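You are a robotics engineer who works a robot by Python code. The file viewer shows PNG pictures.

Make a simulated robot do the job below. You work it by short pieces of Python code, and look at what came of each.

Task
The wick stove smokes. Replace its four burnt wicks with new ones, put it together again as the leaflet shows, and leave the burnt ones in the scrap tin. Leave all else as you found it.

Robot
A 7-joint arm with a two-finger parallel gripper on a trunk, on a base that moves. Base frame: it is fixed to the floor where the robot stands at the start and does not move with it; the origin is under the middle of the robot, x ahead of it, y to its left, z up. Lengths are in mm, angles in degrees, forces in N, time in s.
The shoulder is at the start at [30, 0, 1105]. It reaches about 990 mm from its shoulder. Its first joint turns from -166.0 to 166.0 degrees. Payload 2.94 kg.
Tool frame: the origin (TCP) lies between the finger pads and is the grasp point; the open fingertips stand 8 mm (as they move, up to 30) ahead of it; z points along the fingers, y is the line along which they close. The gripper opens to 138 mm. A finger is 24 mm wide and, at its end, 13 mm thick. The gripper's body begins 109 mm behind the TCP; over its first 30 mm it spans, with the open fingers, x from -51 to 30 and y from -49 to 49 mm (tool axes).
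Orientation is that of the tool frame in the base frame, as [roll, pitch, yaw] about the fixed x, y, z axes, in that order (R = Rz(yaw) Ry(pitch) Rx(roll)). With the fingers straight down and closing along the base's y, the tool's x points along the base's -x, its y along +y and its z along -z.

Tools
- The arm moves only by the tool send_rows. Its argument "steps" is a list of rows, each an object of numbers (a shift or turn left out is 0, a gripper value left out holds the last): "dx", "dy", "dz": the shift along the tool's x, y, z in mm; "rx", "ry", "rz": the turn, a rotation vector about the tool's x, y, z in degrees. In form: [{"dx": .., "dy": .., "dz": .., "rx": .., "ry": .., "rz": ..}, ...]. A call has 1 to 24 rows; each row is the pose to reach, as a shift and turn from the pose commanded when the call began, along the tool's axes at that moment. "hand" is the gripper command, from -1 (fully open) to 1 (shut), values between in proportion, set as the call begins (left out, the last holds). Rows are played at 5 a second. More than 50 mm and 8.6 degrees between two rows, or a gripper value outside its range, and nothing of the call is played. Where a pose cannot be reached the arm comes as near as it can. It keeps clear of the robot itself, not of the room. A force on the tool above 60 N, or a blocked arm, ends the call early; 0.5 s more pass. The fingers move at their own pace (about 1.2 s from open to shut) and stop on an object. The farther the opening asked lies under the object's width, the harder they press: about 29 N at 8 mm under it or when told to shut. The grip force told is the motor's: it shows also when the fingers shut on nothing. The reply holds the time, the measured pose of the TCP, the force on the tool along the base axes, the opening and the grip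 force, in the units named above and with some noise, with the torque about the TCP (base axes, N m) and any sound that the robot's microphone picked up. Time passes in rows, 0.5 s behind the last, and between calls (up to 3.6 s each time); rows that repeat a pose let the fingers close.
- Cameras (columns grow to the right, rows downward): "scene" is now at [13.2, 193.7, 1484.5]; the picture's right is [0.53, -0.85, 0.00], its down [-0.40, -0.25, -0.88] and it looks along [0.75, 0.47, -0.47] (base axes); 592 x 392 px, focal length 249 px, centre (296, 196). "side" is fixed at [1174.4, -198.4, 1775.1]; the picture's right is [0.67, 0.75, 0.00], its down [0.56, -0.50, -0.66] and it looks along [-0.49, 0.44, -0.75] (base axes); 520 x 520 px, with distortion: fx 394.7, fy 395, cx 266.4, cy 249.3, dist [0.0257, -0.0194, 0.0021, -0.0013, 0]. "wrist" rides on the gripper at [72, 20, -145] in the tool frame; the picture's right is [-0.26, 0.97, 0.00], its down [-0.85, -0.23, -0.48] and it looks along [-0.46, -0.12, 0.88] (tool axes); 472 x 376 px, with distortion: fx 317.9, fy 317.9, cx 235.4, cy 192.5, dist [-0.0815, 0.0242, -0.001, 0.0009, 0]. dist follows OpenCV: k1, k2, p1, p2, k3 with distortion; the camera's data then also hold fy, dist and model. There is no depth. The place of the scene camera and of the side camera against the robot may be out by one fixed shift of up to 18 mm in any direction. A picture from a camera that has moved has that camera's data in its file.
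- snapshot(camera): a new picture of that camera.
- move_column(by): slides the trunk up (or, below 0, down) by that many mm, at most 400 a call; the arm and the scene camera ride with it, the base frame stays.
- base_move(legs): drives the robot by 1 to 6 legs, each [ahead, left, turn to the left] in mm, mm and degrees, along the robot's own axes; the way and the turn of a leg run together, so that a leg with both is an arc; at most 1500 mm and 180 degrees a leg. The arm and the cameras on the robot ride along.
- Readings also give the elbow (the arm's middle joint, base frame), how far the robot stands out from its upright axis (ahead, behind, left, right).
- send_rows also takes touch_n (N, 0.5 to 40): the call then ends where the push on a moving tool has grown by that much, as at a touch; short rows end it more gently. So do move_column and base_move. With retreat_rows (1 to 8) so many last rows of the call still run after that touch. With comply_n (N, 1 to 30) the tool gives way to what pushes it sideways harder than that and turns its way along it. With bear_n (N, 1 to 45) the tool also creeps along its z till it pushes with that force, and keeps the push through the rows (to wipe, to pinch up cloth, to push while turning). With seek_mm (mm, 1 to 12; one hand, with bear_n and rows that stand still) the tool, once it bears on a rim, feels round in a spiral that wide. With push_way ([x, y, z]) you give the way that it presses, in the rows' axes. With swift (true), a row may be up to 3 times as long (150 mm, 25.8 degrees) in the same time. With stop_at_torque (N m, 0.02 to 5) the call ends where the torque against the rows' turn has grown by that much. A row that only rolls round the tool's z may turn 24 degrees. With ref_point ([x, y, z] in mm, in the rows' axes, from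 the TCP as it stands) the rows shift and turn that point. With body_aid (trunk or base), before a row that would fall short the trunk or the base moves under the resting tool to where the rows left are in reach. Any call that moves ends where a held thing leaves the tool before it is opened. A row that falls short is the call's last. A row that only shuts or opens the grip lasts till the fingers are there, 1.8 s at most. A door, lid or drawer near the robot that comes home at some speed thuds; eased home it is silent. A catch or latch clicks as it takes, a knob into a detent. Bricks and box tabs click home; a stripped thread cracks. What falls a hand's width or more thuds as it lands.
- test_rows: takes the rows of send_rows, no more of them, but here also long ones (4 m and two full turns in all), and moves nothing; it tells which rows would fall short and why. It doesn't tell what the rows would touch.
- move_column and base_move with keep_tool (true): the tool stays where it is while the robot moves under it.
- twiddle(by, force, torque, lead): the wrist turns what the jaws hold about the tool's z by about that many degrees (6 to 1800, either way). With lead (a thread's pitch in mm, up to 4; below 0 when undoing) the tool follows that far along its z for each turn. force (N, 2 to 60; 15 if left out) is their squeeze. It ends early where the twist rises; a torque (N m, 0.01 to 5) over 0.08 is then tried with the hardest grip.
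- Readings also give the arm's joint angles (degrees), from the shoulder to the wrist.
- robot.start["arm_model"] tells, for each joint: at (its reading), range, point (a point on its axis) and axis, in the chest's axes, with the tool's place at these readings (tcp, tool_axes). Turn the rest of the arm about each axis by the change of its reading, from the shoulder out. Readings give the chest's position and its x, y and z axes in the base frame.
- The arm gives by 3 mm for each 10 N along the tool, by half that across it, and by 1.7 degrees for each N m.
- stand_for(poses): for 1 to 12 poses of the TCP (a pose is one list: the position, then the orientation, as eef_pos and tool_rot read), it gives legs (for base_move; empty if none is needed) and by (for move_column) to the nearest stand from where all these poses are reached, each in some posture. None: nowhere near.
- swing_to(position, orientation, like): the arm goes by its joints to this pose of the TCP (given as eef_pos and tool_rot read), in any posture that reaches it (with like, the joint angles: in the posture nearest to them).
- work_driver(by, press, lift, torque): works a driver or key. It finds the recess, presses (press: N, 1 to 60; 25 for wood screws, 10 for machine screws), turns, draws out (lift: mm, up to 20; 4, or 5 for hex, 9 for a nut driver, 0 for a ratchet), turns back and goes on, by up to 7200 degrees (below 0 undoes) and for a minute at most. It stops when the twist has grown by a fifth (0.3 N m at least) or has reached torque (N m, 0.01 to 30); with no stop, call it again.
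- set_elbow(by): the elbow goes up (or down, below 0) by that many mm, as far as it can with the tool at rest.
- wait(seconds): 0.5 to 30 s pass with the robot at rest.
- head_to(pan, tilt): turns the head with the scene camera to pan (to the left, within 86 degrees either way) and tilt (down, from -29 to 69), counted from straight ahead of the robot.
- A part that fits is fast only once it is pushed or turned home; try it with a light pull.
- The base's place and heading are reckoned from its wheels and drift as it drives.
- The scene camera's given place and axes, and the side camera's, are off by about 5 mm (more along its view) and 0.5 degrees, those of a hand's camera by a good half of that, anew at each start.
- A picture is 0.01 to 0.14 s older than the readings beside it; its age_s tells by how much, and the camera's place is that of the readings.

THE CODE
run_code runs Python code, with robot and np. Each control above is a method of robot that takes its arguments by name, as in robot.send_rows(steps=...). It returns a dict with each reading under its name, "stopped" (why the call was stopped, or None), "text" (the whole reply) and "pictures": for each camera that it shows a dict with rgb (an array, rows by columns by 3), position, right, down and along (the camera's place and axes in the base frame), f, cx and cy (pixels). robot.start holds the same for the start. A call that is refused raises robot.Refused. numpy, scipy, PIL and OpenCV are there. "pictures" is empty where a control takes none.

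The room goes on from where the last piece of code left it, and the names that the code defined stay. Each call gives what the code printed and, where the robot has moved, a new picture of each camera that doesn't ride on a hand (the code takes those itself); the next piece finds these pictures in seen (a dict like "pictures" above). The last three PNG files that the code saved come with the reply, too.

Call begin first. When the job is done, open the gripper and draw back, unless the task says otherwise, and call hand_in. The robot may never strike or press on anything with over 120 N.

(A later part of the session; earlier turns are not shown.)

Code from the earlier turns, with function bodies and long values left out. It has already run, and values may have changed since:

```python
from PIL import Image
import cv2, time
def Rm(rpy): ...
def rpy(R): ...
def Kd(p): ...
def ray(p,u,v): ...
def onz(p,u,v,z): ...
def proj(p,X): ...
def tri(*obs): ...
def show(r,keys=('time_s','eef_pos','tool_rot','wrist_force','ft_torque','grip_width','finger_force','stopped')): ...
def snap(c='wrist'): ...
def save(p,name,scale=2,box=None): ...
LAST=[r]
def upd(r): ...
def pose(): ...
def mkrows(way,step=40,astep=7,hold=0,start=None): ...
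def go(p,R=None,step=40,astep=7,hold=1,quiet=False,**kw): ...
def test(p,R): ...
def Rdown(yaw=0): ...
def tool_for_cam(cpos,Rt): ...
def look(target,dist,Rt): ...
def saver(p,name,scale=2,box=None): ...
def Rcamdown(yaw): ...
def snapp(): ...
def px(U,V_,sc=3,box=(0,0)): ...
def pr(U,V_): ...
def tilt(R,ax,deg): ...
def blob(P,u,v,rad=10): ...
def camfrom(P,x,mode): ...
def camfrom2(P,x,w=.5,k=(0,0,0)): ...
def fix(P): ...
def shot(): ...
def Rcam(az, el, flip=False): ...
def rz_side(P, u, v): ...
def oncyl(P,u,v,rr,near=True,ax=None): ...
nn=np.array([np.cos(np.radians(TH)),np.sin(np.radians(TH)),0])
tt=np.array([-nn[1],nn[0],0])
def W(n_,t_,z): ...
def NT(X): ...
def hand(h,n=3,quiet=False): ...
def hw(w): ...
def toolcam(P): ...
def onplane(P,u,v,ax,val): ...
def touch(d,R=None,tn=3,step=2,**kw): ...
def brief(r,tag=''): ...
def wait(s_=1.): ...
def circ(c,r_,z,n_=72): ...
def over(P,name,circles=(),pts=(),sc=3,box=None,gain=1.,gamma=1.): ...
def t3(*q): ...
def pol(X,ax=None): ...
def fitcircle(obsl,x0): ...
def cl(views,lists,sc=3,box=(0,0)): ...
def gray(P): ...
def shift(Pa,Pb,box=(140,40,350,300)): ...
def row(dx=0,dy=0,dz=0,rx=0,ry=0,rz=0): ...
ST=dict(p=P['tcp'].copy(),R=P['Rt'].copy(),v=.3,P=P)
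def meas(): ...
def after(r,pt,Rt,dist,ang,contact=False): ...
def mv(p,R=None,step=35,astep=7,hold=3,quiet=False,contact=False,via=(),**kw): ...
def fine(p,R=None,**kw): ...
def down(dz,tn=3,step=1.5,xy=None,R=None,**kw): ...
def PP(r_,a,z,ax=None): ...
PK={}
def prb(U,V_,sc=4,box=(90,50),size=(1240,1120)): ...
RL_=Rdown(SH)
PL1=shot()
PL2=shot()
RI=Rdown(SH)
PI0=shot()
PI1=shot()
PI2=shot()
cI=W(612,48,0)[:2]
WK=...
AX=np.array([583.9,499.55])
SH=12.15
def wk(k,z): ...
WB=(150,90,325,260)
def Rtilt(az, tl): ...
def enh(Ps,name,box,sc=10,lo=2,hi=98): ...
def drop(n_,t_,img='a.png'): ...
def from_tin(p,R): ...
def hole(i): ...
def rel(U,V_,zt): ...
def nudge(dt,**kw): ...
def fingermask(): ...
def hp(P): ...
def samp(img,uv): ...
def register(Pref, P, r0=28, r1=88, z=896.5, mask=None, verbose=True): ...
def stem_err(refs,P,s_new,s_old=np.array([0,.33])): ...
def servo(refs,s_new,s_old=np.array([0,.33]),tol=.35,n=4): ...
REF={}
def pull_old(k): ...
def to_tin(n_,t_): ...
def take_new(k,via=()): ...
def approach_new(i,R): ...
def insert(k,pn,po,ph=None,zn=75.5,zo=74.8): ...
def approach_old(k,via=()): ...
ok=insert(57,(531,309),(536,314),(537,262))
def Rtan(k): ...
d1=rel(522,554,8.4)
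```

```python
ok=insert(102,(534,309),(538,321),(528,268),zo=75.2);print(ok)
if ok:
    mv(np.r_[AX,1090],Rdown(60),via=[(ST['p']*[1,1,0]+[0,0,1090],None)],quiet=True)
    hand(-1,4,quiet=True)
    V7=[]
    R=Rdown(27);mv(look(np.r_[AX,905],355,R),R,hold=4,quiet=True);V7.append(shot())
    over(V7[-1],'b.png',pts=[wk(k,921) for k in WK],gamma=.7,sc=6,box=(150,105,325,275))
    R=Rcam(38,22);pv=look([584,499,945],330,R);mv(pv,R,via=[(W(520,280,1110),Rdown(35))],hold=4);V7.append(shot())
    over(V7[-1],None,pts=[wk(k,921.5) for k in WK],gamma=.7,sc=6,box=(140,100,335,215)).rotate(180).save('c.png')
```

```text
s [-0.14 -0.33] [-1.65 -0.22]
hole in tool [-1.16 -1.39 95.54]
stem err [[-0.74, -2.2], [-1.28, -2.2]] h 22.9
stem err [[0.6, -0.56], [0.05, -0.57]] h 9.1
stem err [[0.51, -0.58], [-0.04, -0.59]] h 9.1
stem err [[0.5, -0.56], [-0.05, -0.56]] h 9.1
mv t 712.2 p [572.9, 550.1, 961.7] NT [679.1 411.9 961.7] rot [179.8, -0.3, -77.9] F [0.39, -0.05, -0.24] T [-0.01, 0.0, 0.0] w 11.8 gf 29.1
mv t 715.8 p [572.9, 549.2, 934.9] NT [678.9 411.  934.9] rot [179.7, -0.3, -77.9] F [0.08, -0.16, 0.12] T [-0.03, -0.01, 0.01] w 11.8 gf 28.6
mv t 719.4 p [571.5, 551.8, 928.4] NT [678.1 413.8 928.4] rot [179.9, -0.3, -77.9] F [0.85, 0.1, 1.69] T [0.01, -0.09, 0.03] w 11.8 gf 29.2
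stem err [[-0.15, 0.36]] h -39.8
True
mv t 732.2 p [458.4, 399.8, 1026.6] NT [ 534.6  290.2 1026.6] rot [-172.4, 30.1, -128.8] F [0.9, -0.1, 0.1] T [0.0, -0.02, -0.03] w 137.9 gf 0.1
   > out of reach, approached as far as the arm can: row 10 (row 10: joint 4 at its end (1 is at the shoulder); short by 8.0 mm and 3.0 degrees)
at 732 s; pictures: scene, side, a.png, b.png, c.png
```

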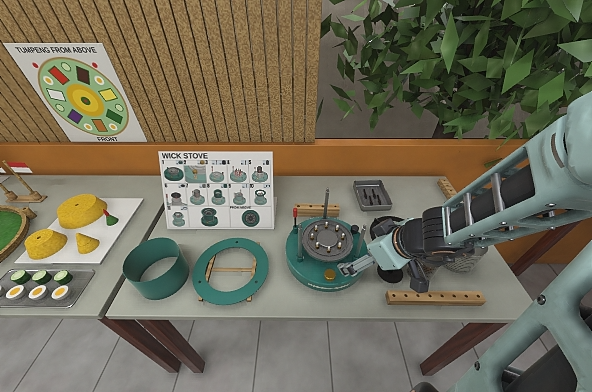

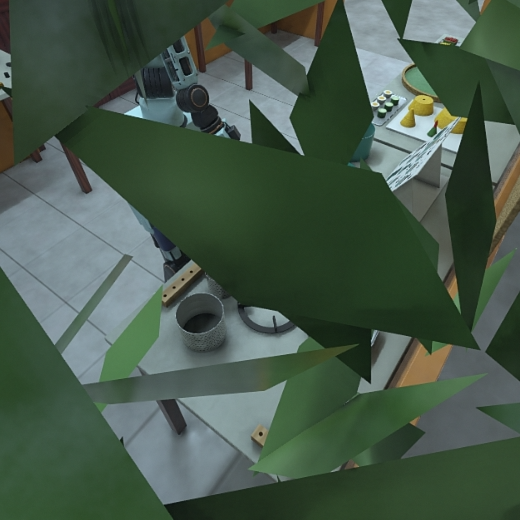

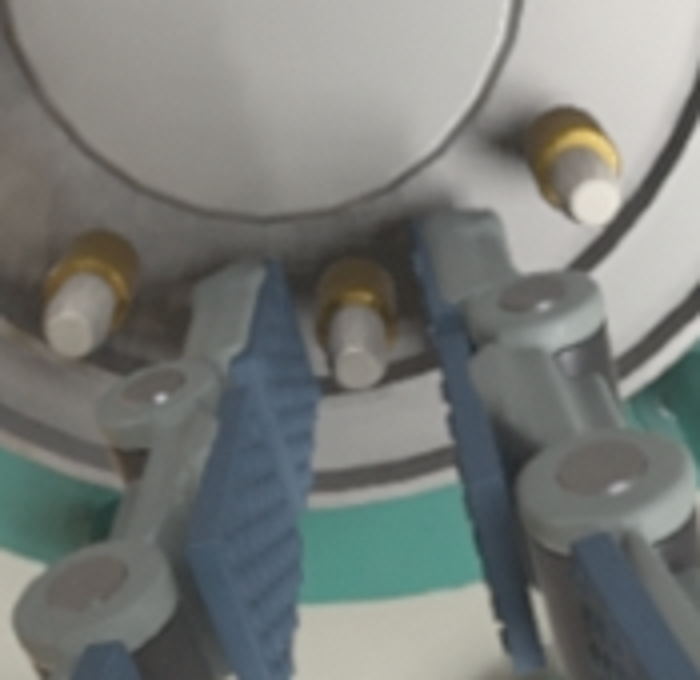

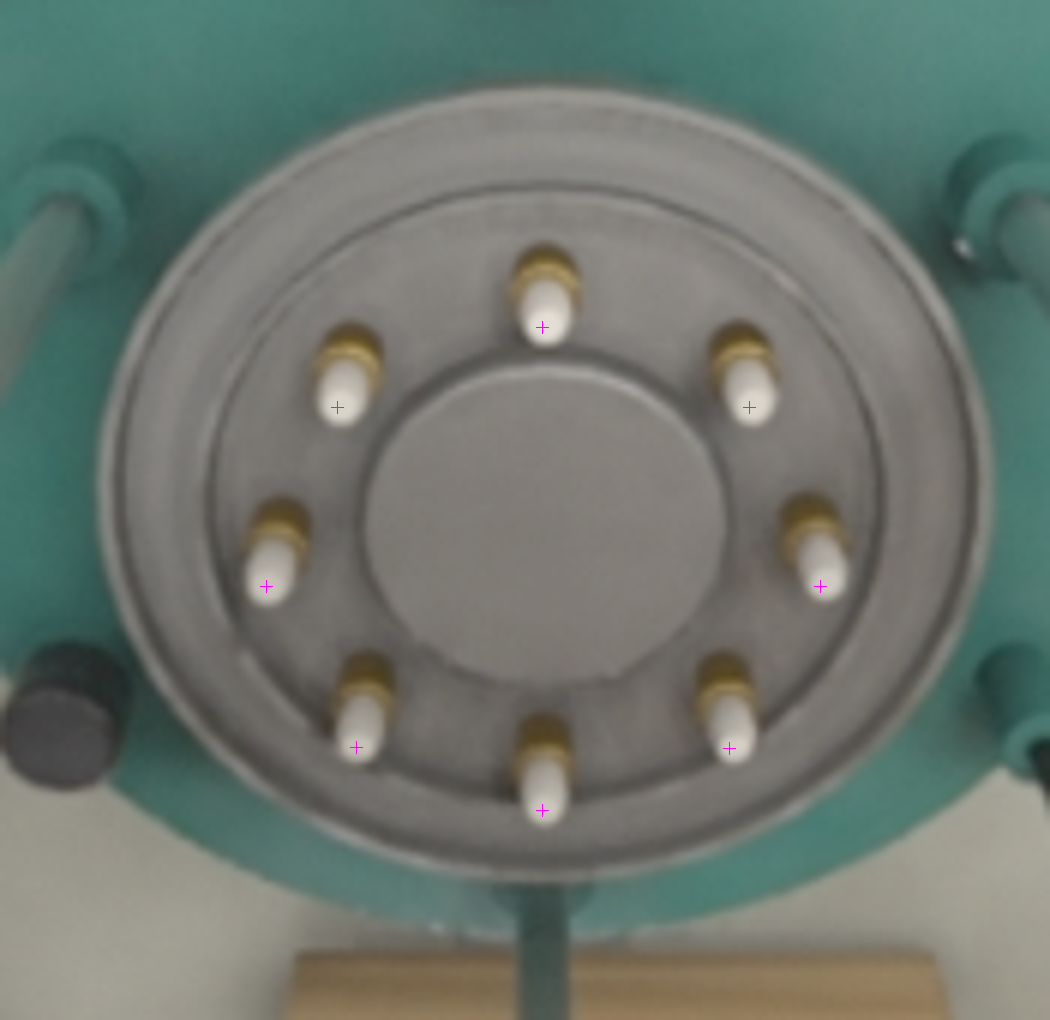

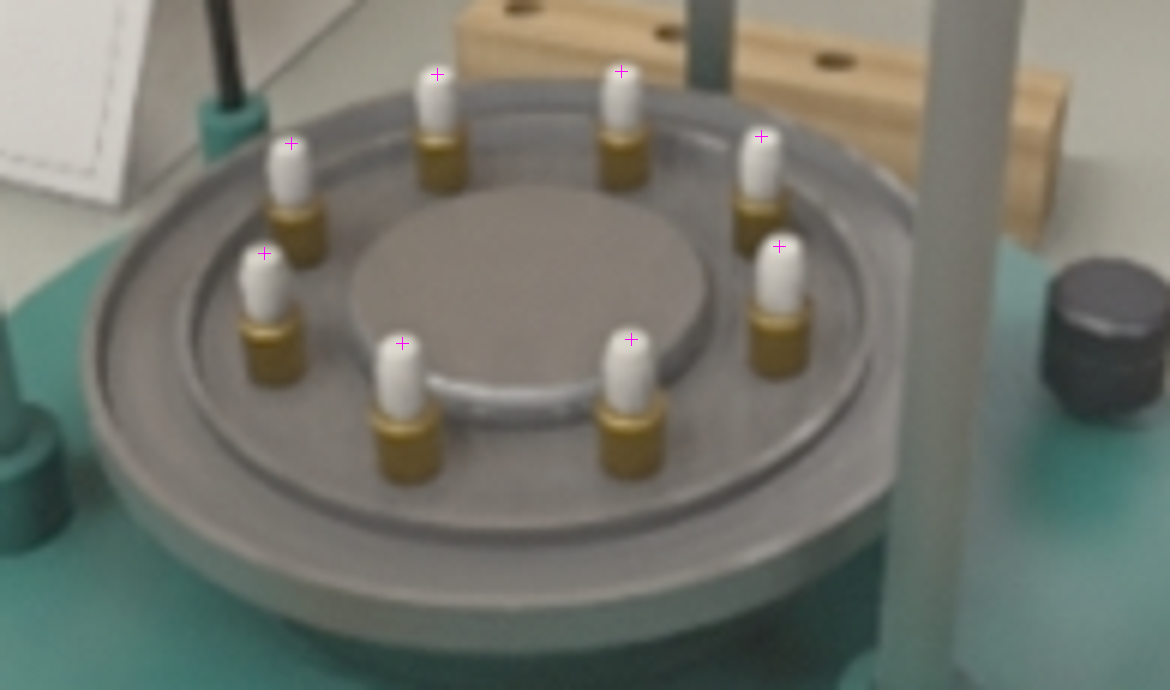

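```python
mv(W(560,200,1100),Rdown(SH),via=[(W(530,270,1110),Rdown(35))],quiet=True)
print(LAST[0]['joint angles'],LAST[0]['elbow'])
hand(hw(96),3,quiet=True)
pI=PK['inner'][2]['tcp'];print(pI,PK['inner'][0],PK['inner_open']['tcp'],cI)
pI=np.r_[(pI[:2]+PK['inner_open']['tcp'][:2])/2,892]
fine(pI+[0,0,45],RI,via=[(pI+[0,0,150],RI)])
r=down(ST['p'][2]-892,tn=2.5,xy=pI[:2],step=2.5)
def pair(Pa,Pb,name,box=(80,20,400,320),sc=2.3,gamma=.7,**kw):
    A=over(Pa,None,gamma=gamma,sc=sc,box=box,**kw);B=over(Pb,None,gamma=gamma,sc=sc,box=box,**kw)
    M=Image.new('RGB',(A.width*2,A.height));M.paste(A,(0,0));M.paste(B,(A.width,0));M.save(name)
def blend(Pa,Pb,name,box=(0,0,472,376),sc=3):
    a=gray(Pa);b=gray(Pb);f=lambda g:(255*(g/g.max())**.7).astype(np.uint8)
    over(dict(Pa,rgb=np.dstack([f(a),f(b),f(b)])),name,sc=sc,box=box)
P=shot();blend(P,PK['inner_open'],'a.png',(80,20,400,320),4)
```

```text
[32.1, 13.7, 16.9, 112.0, -4.9, 55.1, -12.8] [200.5, 324.9, 1546.1]
[587.41 180.17 891.66] [587.36 180.17 891.66] [587.26 180.52 891.56] [586.79 180.35]
fine t 739.2 p [586.5, 179.6, 937.4] NT [611.6  47.3 937.4] rot [179.9, 0.2, -167.6] F [-0.09, 0.02, -0.2] T [0.01, -0.01, -0.03] w 95.6 gf 0.0
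     est [587.09 180.08 937.39] blend [586.78 179.76 937.88]
mv t 743.8 p [586.5, 183.0, 892.2] NT [612.3  50.7 892.2] rot [179.9, 0.2, -167.6] F [-0.33, 0.19, 0.4] T [0.0, -0.02, 0.01] w 95.6 gf 0.0
at 744 s; pictures: scene, side, a.png
```

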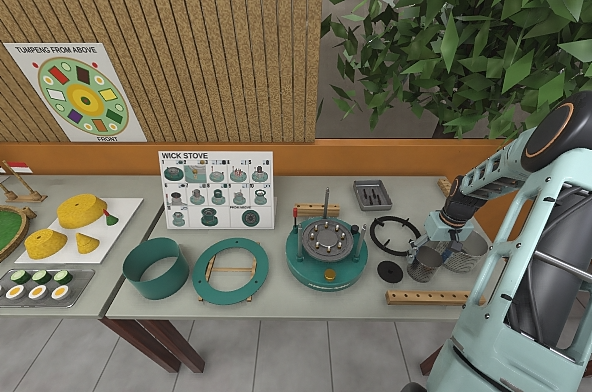

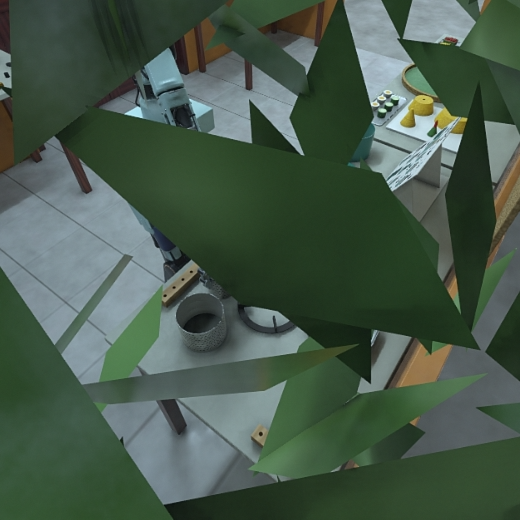

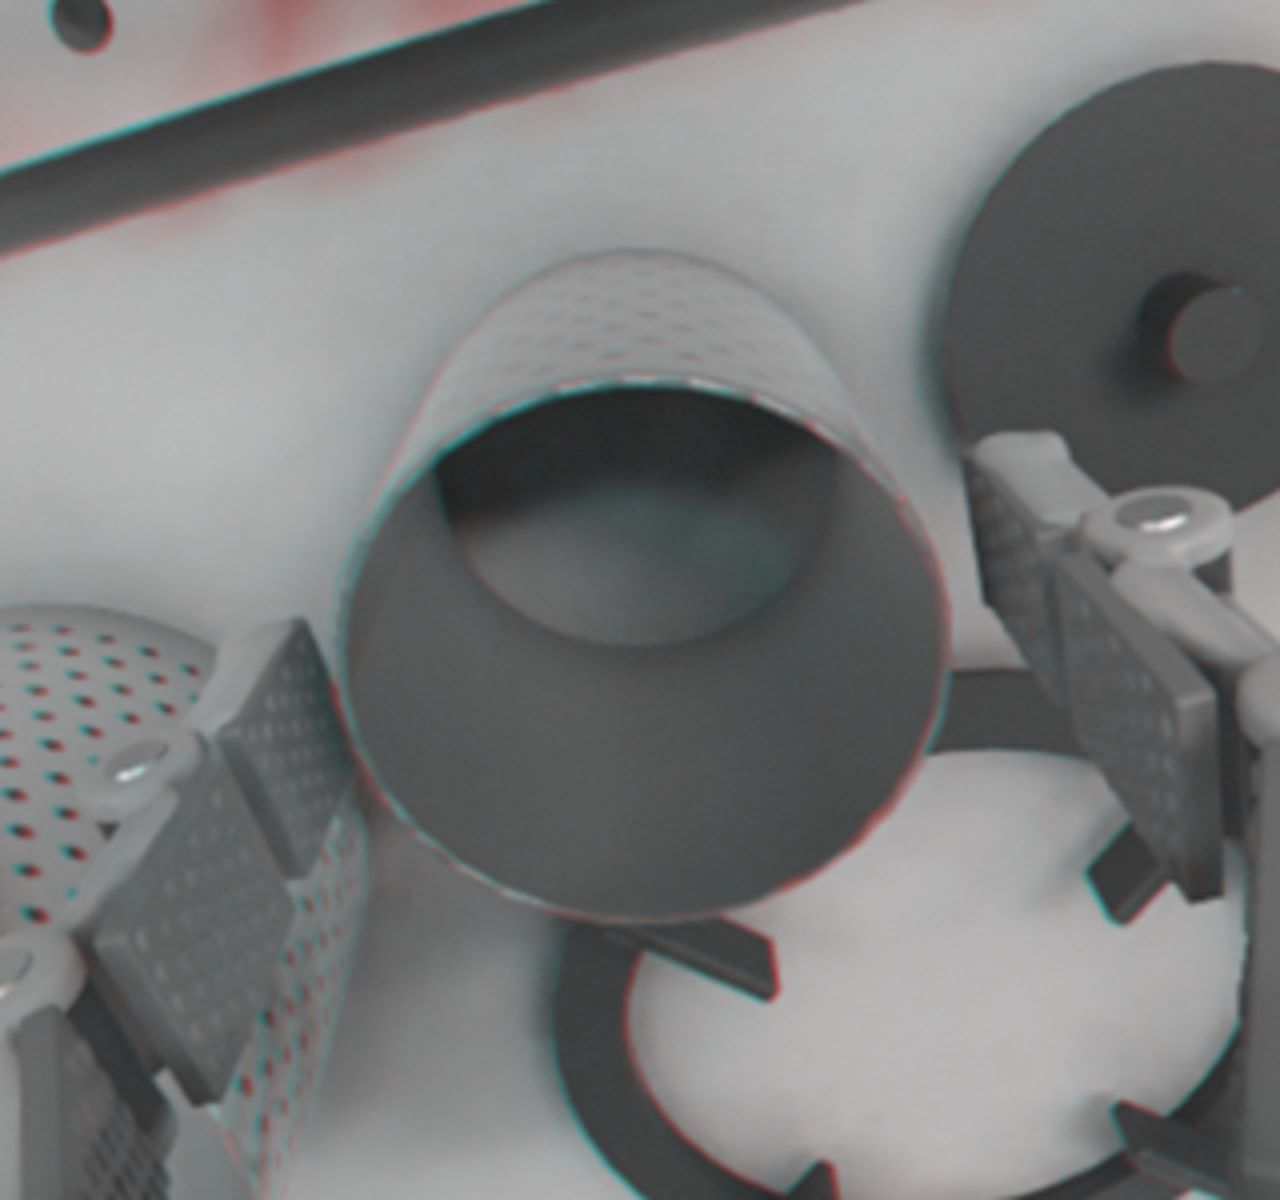

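```python
r=hand(1,5);assert 79<r['grip_width']<83
mv(ST['p']+[0,0,30],step=5,quiet=True)
mv(np.r_[pI[:2],1145],RI,step=25,quiet=True)
mv(np.r_[AX,1145],RI,step=25,quiet=True)
fine(np.r_[AX,1021],RI,step=15)
P=shot();blend(P,PI2,'a.png',(80,20,400,320),4)
M2=np.ones((376,472),np.uint8);M2[110:]=0;cv2.ellipse(M2,(240,130),(55,52),0,0,360,0,-1)
d=register(PI2,P,mask=M2);print(P['tcp']+d-PI2['tcp'])
d=register(PI1,P,mask=M2);print(P['tcp']+d-PI1['tcp'])
```

```text
hand t 745.4 p [586.6, 182.8, 892.4] NT [612.3  50.4 892.4] rot [179.9, 0.2, -167.7] F [-0.08, -0.05, 0.21] T [-0.02, 0.05, -0.01] w 81.2 gf 28.6
fine t 756.5 p [583.8, 500.3, 1021.1] NT [ 678.9  360.9 1021.1] rot [-180.0, 0.0, -167.7] F [0.06, 0.19, -0.69] T [0.0, 0.0, -0.03] w 81.2 gf 28.6
     est [ 583.9   499.74 1021.29] blend [ 583.91  500.02 1021.73]
reg [-0.01 -0.24 -0.27] corr 0.94 9335
[ 0.86 -0.2   1.14]
reg [0.65 0.28 0.29] corr 0.95 8321
[ 0.95  0.15 36.51]
at 757 s; pictures: scene, side, a.png
```

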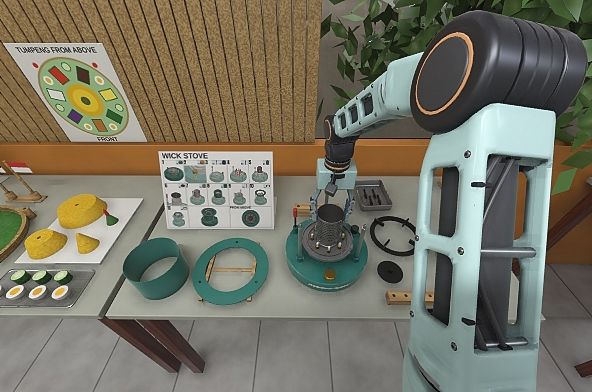

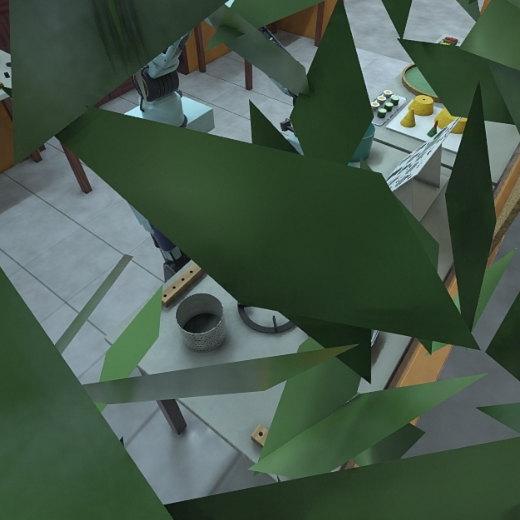

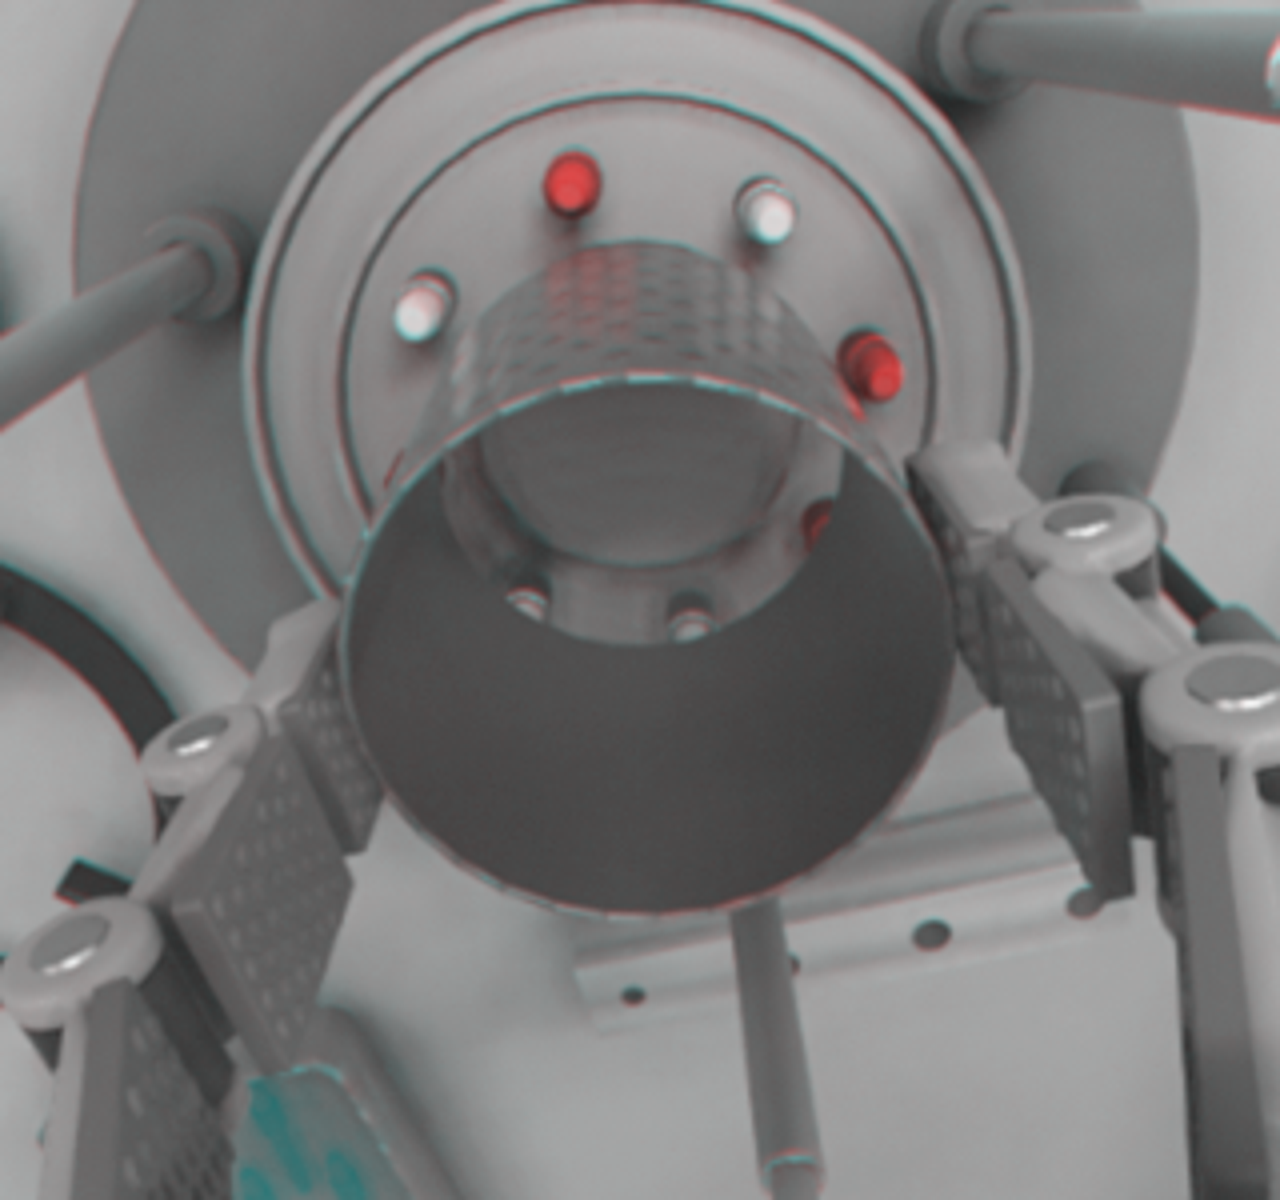

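```python
r=down(ST['p'][2]-991,tn=2.2,step=1.6,xy=AX+[-.5,0])
if not r['stopped']:
    r=down(9,tn=3,step=.6,contact=True)
wait(.8)
P=shot();blend(P,PI1,'a.png',(80,20,400,320),4)
d=register(PI1,P,mask=M2);print(P['tcp']+d-PI1['tcp'])
```

```text
mv t 761.1 p [583.8, 497.7, 992.5] NT [678.3 358.4 992.5] rot [-180.0, 0.0, -167.7] F [0.08, -0.05, -1.3] T [0.01, 0.0, 0.0] w 81.2 gf 28.6
mv t 764.3 p [583.9, 498.8, 985.2] NT [678.6 359.4 985.2] rot [179.9, -0.1, -167.7] F [-0.5, 0.4, 0.7] T [0.07, -0.01, -0.03] w 81.2 gf 28.4
   > stopped in row 13: the force on the tool changed by as much as was asked; the commanded pose now lies on the row's line, as far along as the tool got
wait t 765.1 p [584.0, 498.6, 985.3] NT [678.7 359.2 985.3] rot [179.8, -0.1, -167.7] F [-0.18, 1.57, 0.06] T [0.12, -0.01, 0.02] w 81.2 gf 28.1
reg [0.83 1.07 0.41] corr 0.97 8136
[ 0.5  -1.19 -0.05]
at 765 s; pictures: scene, side, a.png
```

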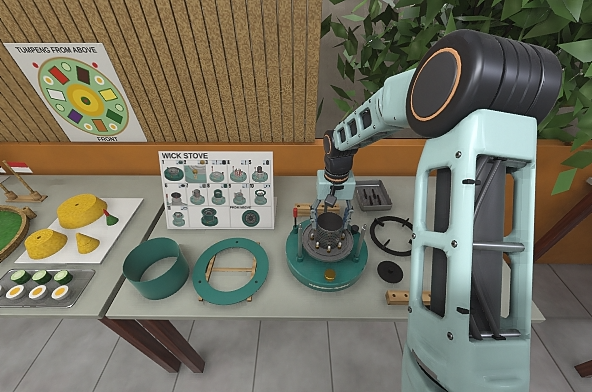

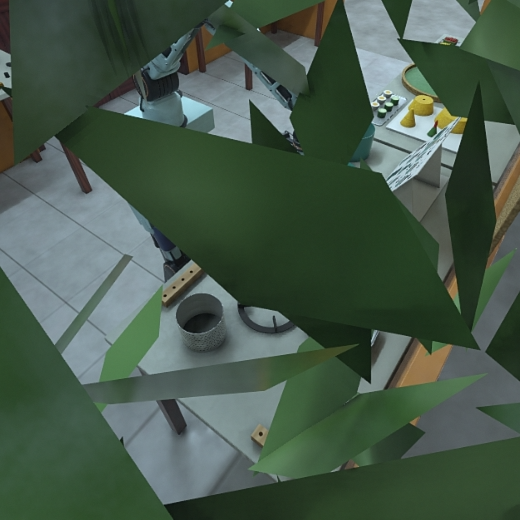

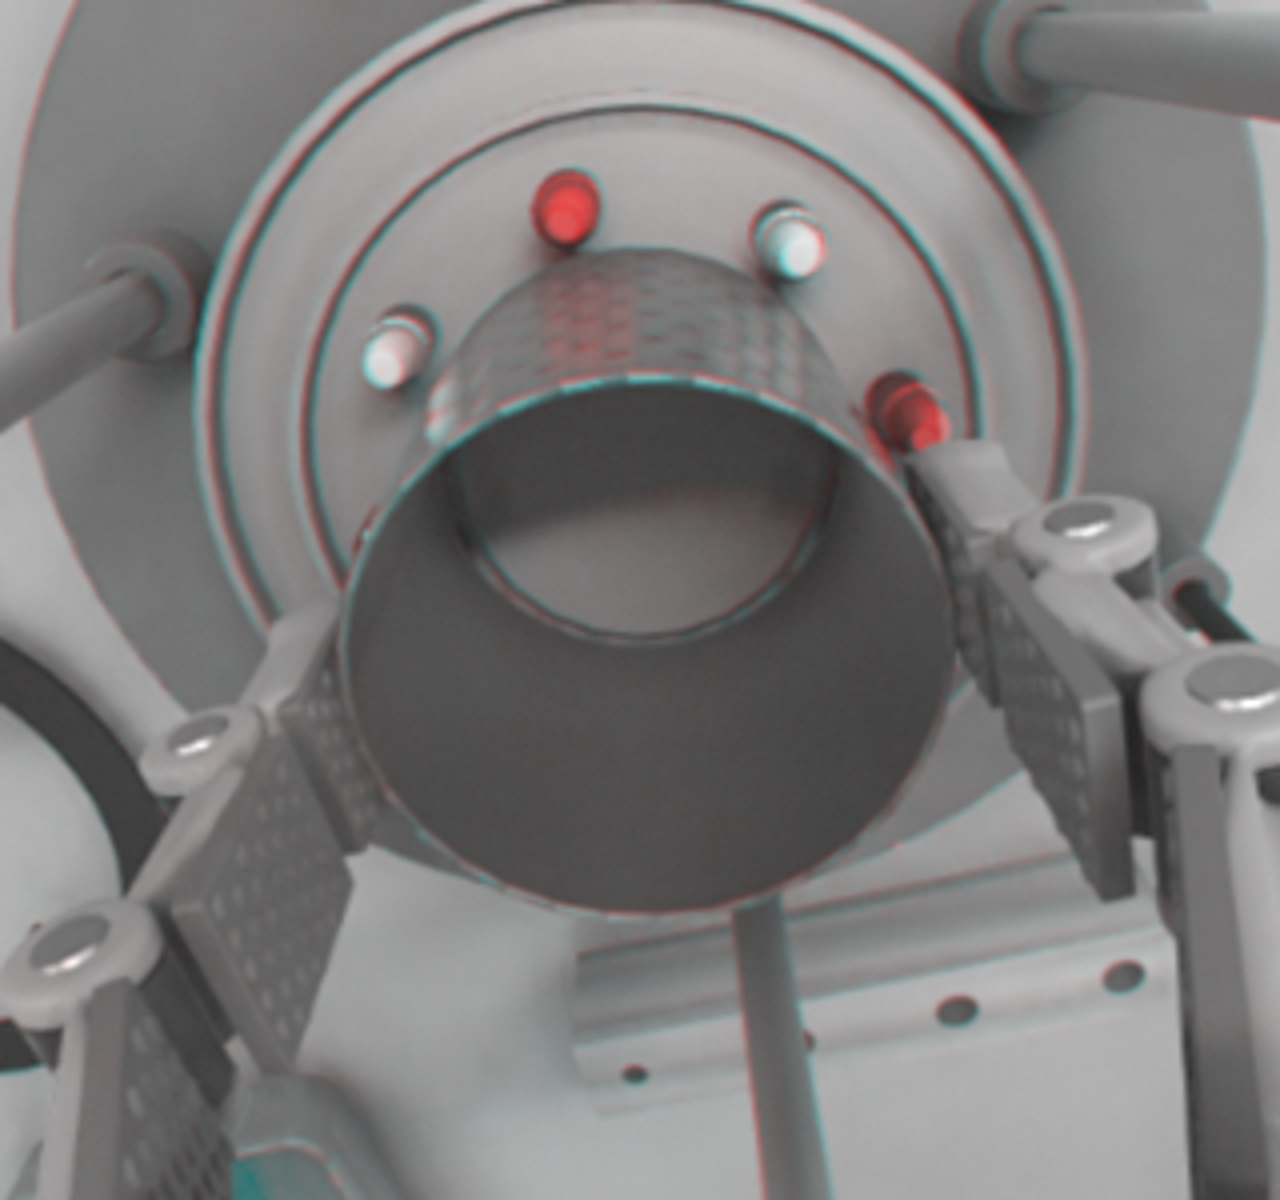

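```python
mv(ST['p']+[-.3,1.1,.3],contact=True)
P=shot();d=register(PI1,P,mask=M2);print(P['tcp']+d-PI1['tcp'])
hand(hw(96),4,quiet=True)
mv(ST['p']+[0,0,45],step=8,quiet=True)
PI3=shot();blend(PI3,PI0,'a.png',(80,20,400,320),3)
mv(np.r_[AX,1100],quiet=True)
hand(hw(30),3,quiet=True)
pL_=np.r_[(PK['lid'][2]['tcp'][:2]+PK['lid_open']['tcp'][:2])/2,842.2];print(pL_,PK['lid_open']['tcp'])
fine(pL_+[0,0,28],RL_,via=[(pL_*[1,1,0]+[0,0,1100],RL_)])
r=down(ST['p'][2]-842.2,tn=2.5,xy=pL_[:2],step=2)
P=shot();blend(P,PK['lid_open'],'b.png',(80,20,400,320),3)
```

```text
mv t 765.9 p [582.9, 499.9, 986.3] NT [677.9 360.7 986.3] rot [180.0, -0.1, -167.7] F [1.3, 0.58, -1.33] T [0.07, -0.08, 0.01] w 81.2 gf 28.9
reg [0.62 0.07 0.02] corr 0.97 8112
[-0.25 -0.5   0.58]
[561.09 278.96 842.2 ] [561.09 278.96 841.79]
fine t 775.9 p [560.6, 277.6, 870.3] NT [607.7 148.6 870.3] rot [-179.9, 0.0, -167.7] F [0.14, 0.21, -0.28] T [0.0, -0.01, 0.01] w 30.0 gf 0.0
     est [560.97 278.27 870.27] blend [560.84 277.47 870.35]
mv t 779.7 p [559.7, 278.9, 843.2] NT [607.1 150.1 843.2] rot [-179.9, 0.0, -167.7] F [0.09, 0.15, 0.04] T [0.03, 0.01, 0.0] w 30.0 gf 0.0
at 780 s; pictures: scene, side, a.png, b.png
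```

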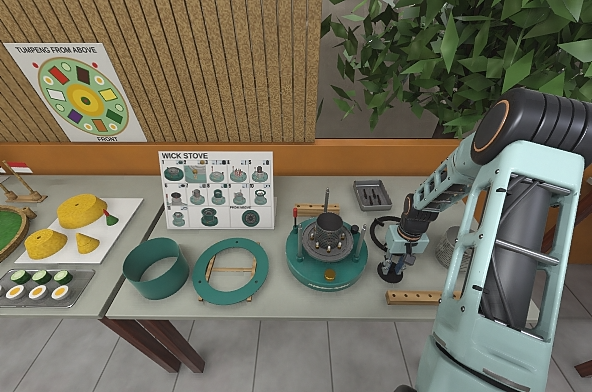

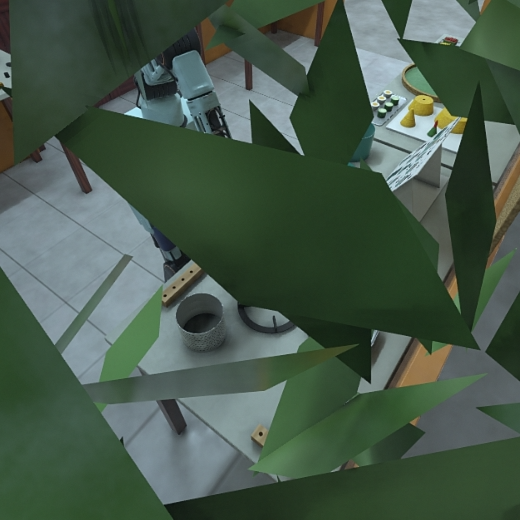

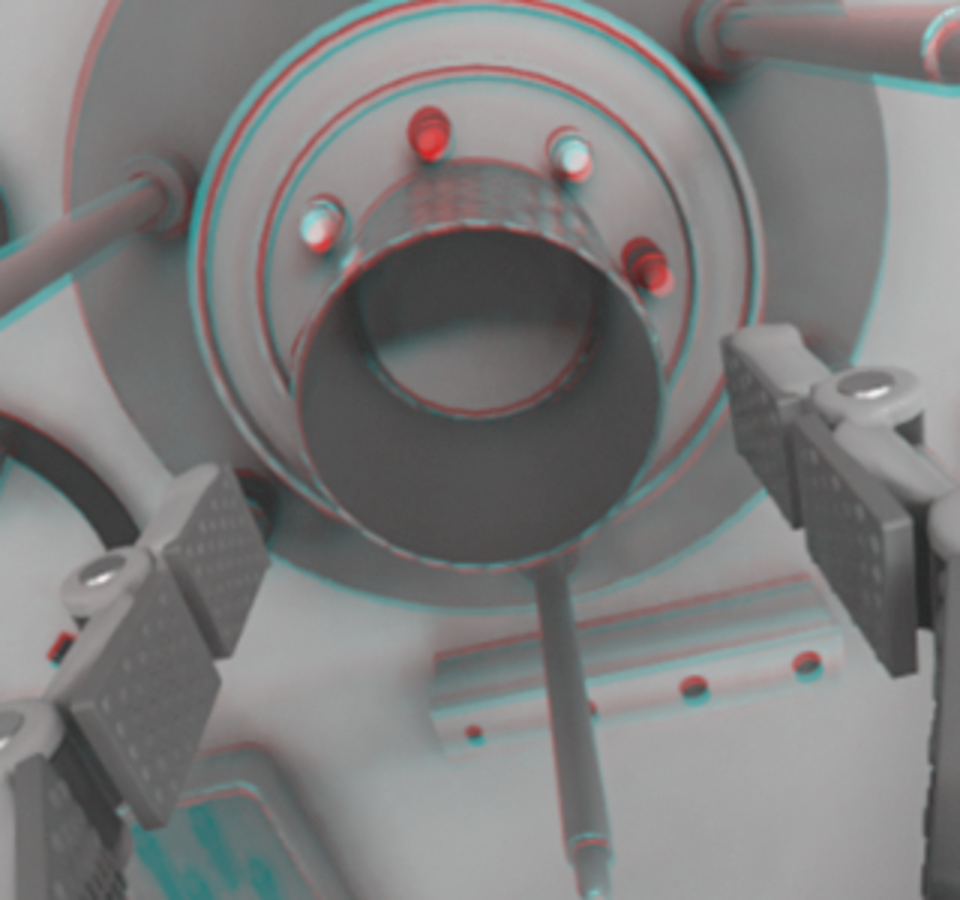

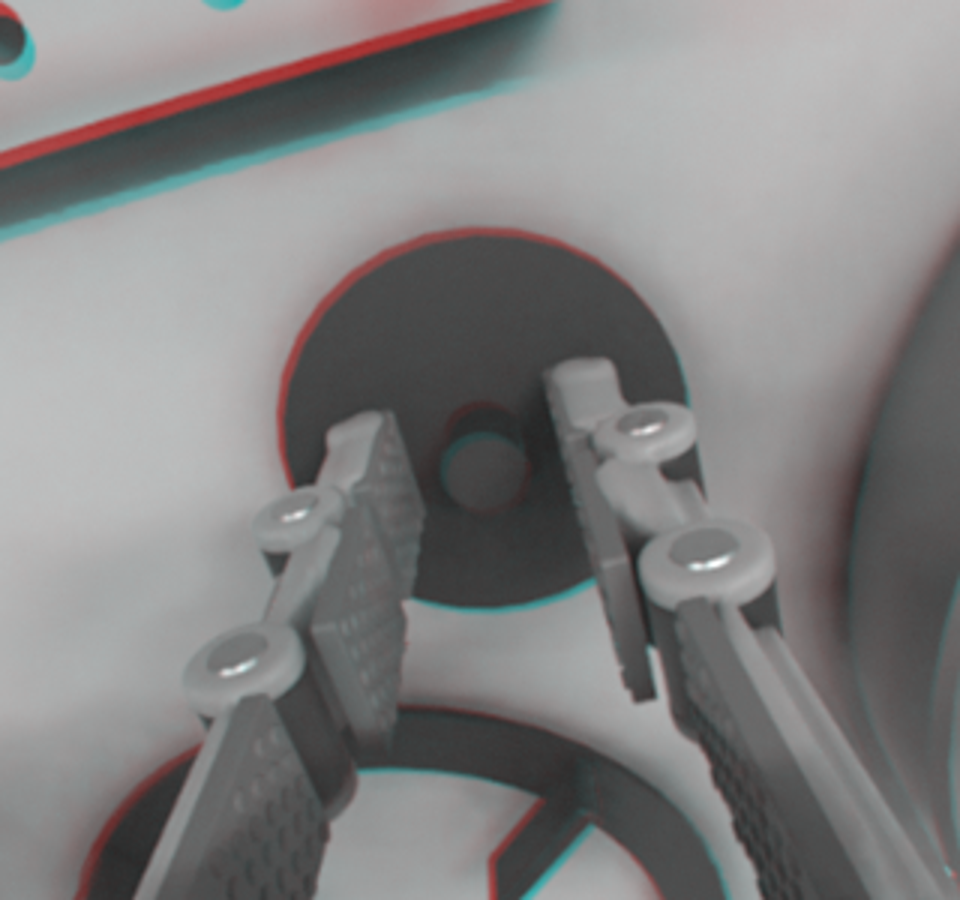

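```python
mv(ST['p']+1.3*nn+.4*tt,contact=True,quiet=True)
r=hand(1,5);assert 15<r['grip_width']<18
mv(ST['p']+[0,0,25],step=5,quiet=True)
mv(np.r_[pL_[:2],1100],RL_,step=25,quiet=True)
mv(np.r_[AX,1100],RL_,step=25,quiet=True)
fine(np.r_[AX,1043],RL_,step=15)
P=shot();blend(P,PL2,'a.png',(80,20,400,320),4)
M3=np.ones((376,472),np.uint8);M3[130:]=0;cv2.ellipse(M3,(240,150),(70,80),0,0,360,0,-1)
d=register(PL2,P,mask=M3);print(P['tcp']+d-PL2['tcp'])
d=register(PL1,P,mask=M3);print(P['tcp']+d-PL1['tcp'])
```

```text
hand t 782.2 p [560.0, 279.0, 841.9] NT [607.4 150.1 841.9] rot [-179.9, -0.1, -168.2] F [0.02, -0.28, 0.09] T [0.01, 0.01, 0.01] w 15.8 gf 28.9
fine t 791.5 p [584.6, 500.3, 1043.9] NT [ 679.7  360.7 1043.9] rot [-179.7, 0.0, -167.8] F [0.08, 0.21, -0.74] T [0.0, 0.02, 0.03] w 15.8 gf 28.9
     est [ 584.04  499.42 1043.08] blend [ 584.29  499.19 1043.24]
reg [-0.65  0.88 -0.35] corr 0.95 10041
[-0.14  2.13 -0.11]
reg [0.48 0.44 0.16] corr 0.96 9702
[-0.08  1.05 25.55]
at 792 s; pictures: scene, side, a.png
```

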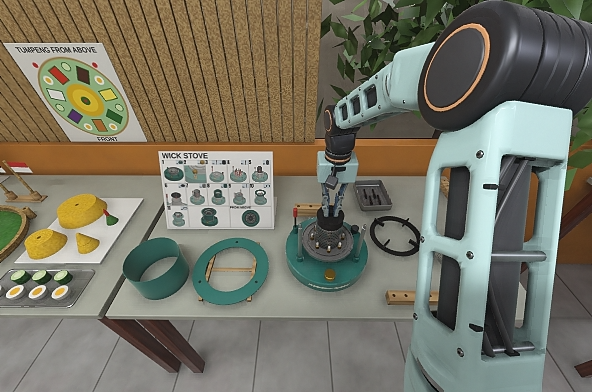

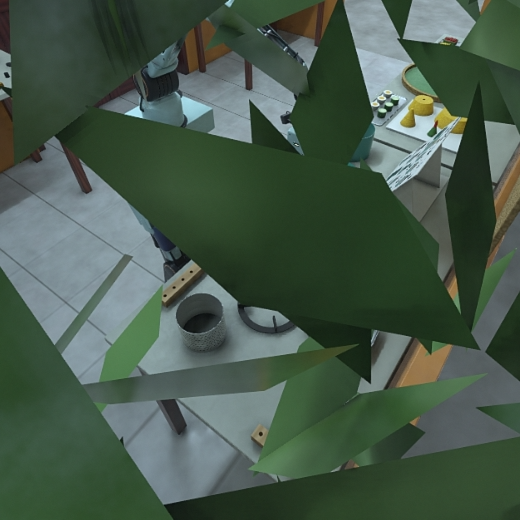

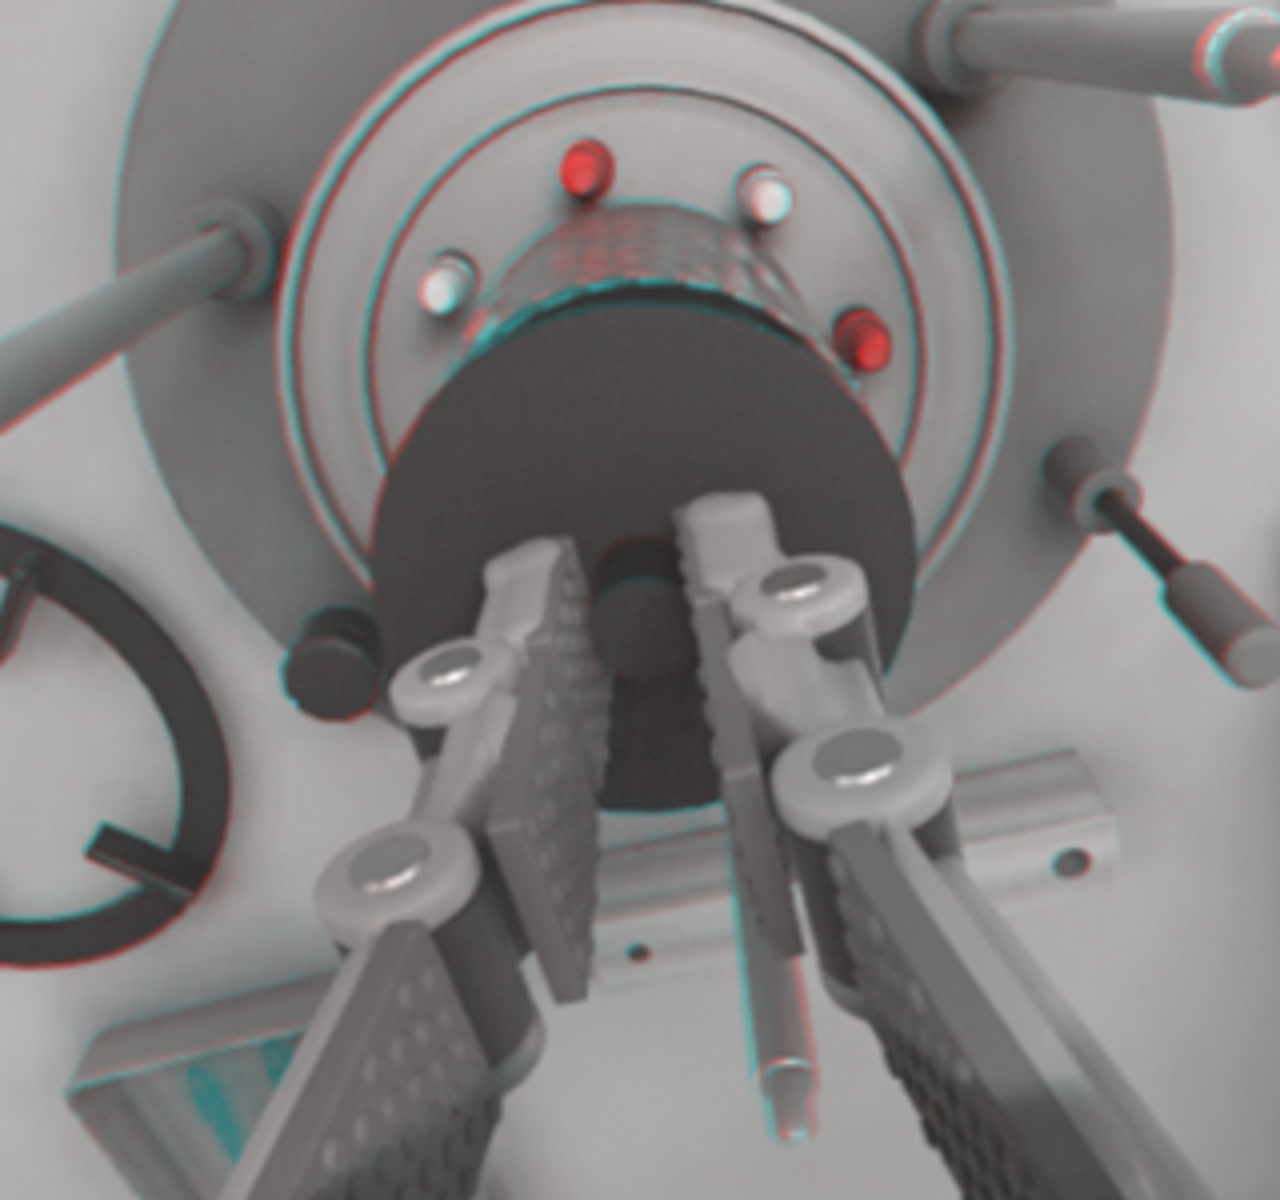

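```python
mv(ST['p']+[-.6,-1.1,-10],contact=True,quiet=True,step=3)
P=shot();d=register(PL1,P,mask=M3);print(P['tcp']+d-PL1['tcp'])
r=down(ST['p'][2]-1014.5,tn=2.2,step=.8,contact=True)
wait(.8)
P=shot();blend(P,PL1,'a.png',(80,20,400,320),4)
d=register(PL1,P,mask=M3);print(P['tcp']+d-PL1['tcp'])
```

```text
reg [ 0.21 -0.33 -0.07] corr 0.96 9704
[-1.1   0.65 15.21]
mv t 796.2 p [583.8, 497.8, 1022.5] NT [ 678.3  358.5 1022.5] rot [-179.8, -0.1, -167.8] F [-0.3, -1.3, -1.2] T [-0.01, 0.02, 0.04] w 15.8 gf 28.8
   > stopped in row 14: the force on the tool changed by as much as was asked; the commanded pose now lies on the row's line, as far along as the tool got
wait t 797.0 p [583.8, 497.8, 1022.7] NT [ 678.3  358.5 1022.7] rot [-179.8, 0.0, -167.8] F [-0.29, 0.28, -0.84] T [-0.02, -0.01, -0.02] w 15.8 gf 29.0
reg [0.73 0.58 0.5 ] corr 0.97 9645
[-0.8  -0.16  5.5 ]
at 797 s; pictures: scene, side, a.png
```

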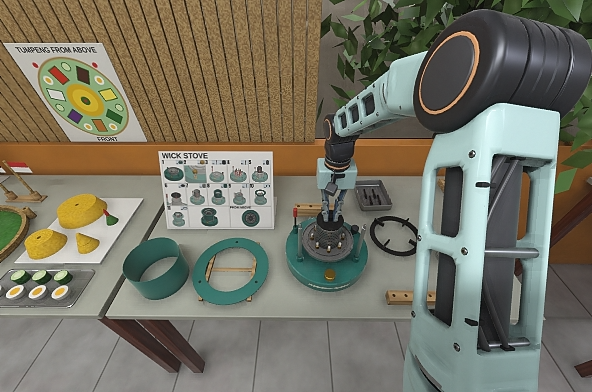

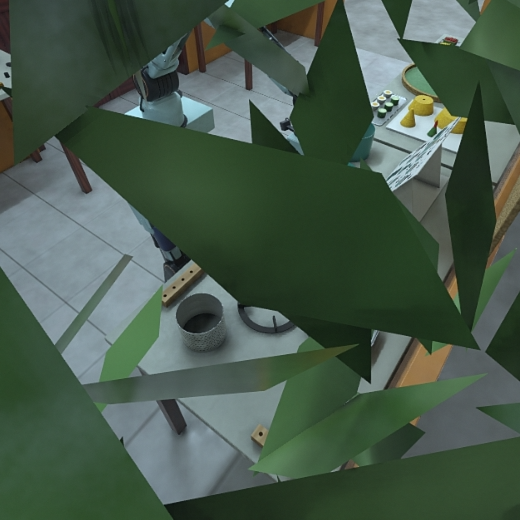

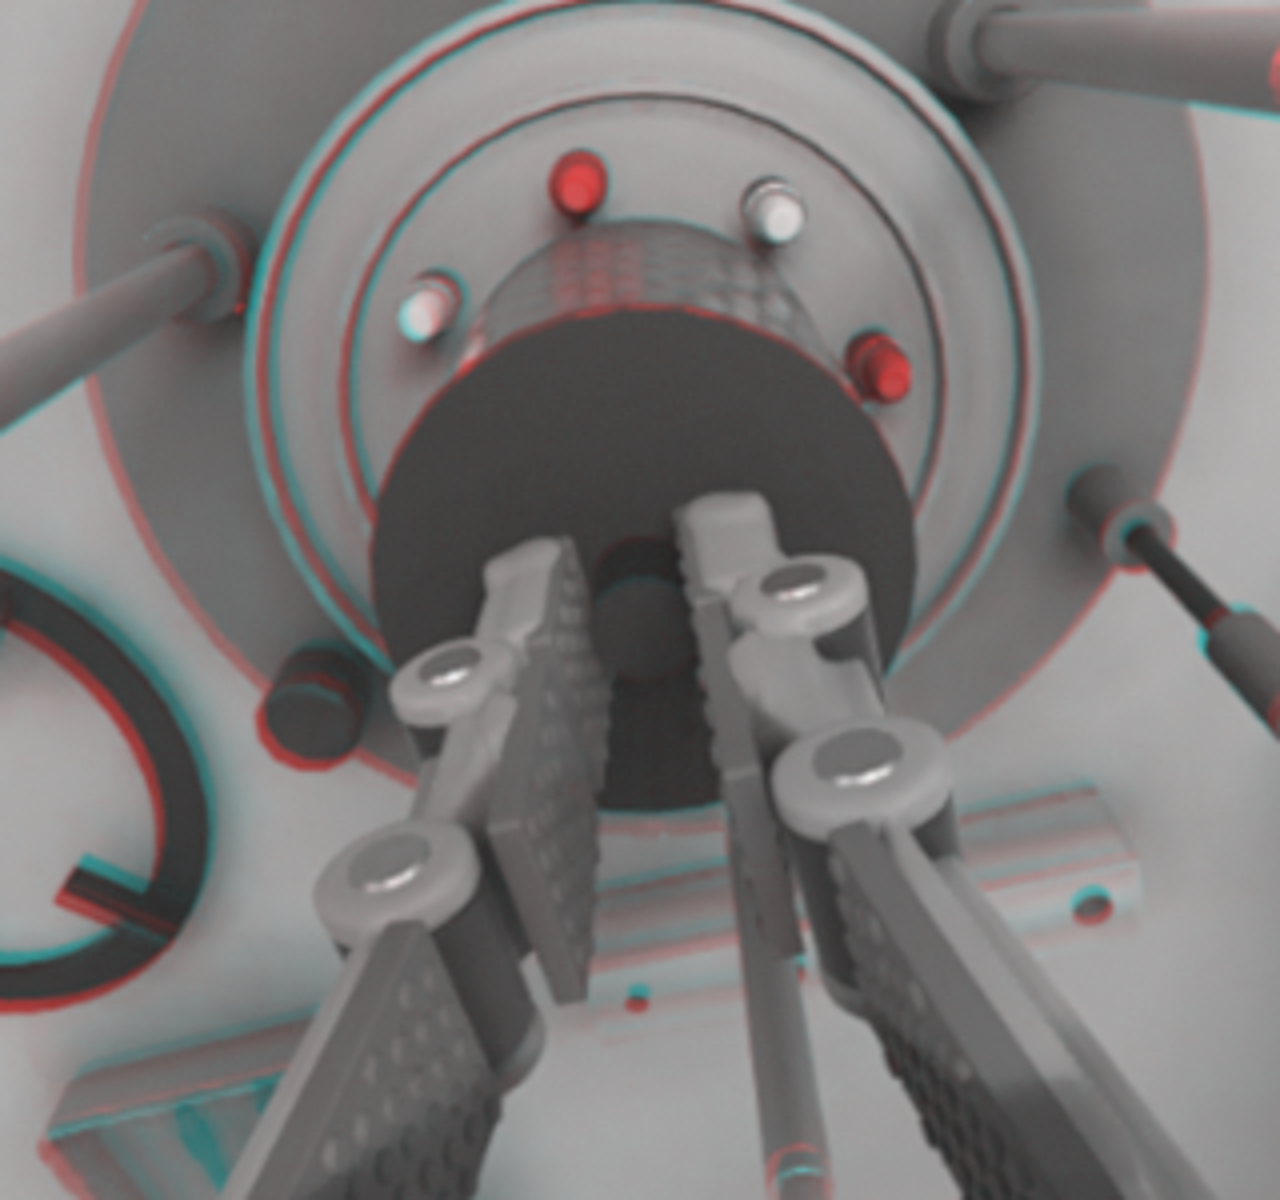

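```python
r=down(8,tn=3.5,step=.6,contact=True)
wait(.8)
P=shot();blend(P,PL1,'a.png',(80,20,400,320),4)
d=register(PL1,P,mask=M3);print(P['tcp']+d-PL1['tcp'])
```

```text
mv t 800.2 p [582.4, 499.5, 1018.2] NT [ 677.3  360.4 1018.2] rot [-179.8, 0.0, -167.7] F [-0.4, 0.3, -0.3] T [0.06, 0.06, -0.02] w 15.8 gf 28.9
   > stopped in row 13: the force on the tool changed by as much as was asked; the commanded pose now lies on the row's line, as far along as the tool got
wait t 801.0 p [582.6, 499.6, 1018.2] NT [ 677.6  360.5 1018.2] rot [-179.8, 0.0, -167.7] F [-0.12, 0.13, -0.18] T [0.03, -0.03, -0.03] w 15.8 gf 29.0
reg [1.09 0.03 0.64] corr 0.97 9648
[-0.1   0.14  0.72]
at 801 s; pictures: scene, side, a.png
```

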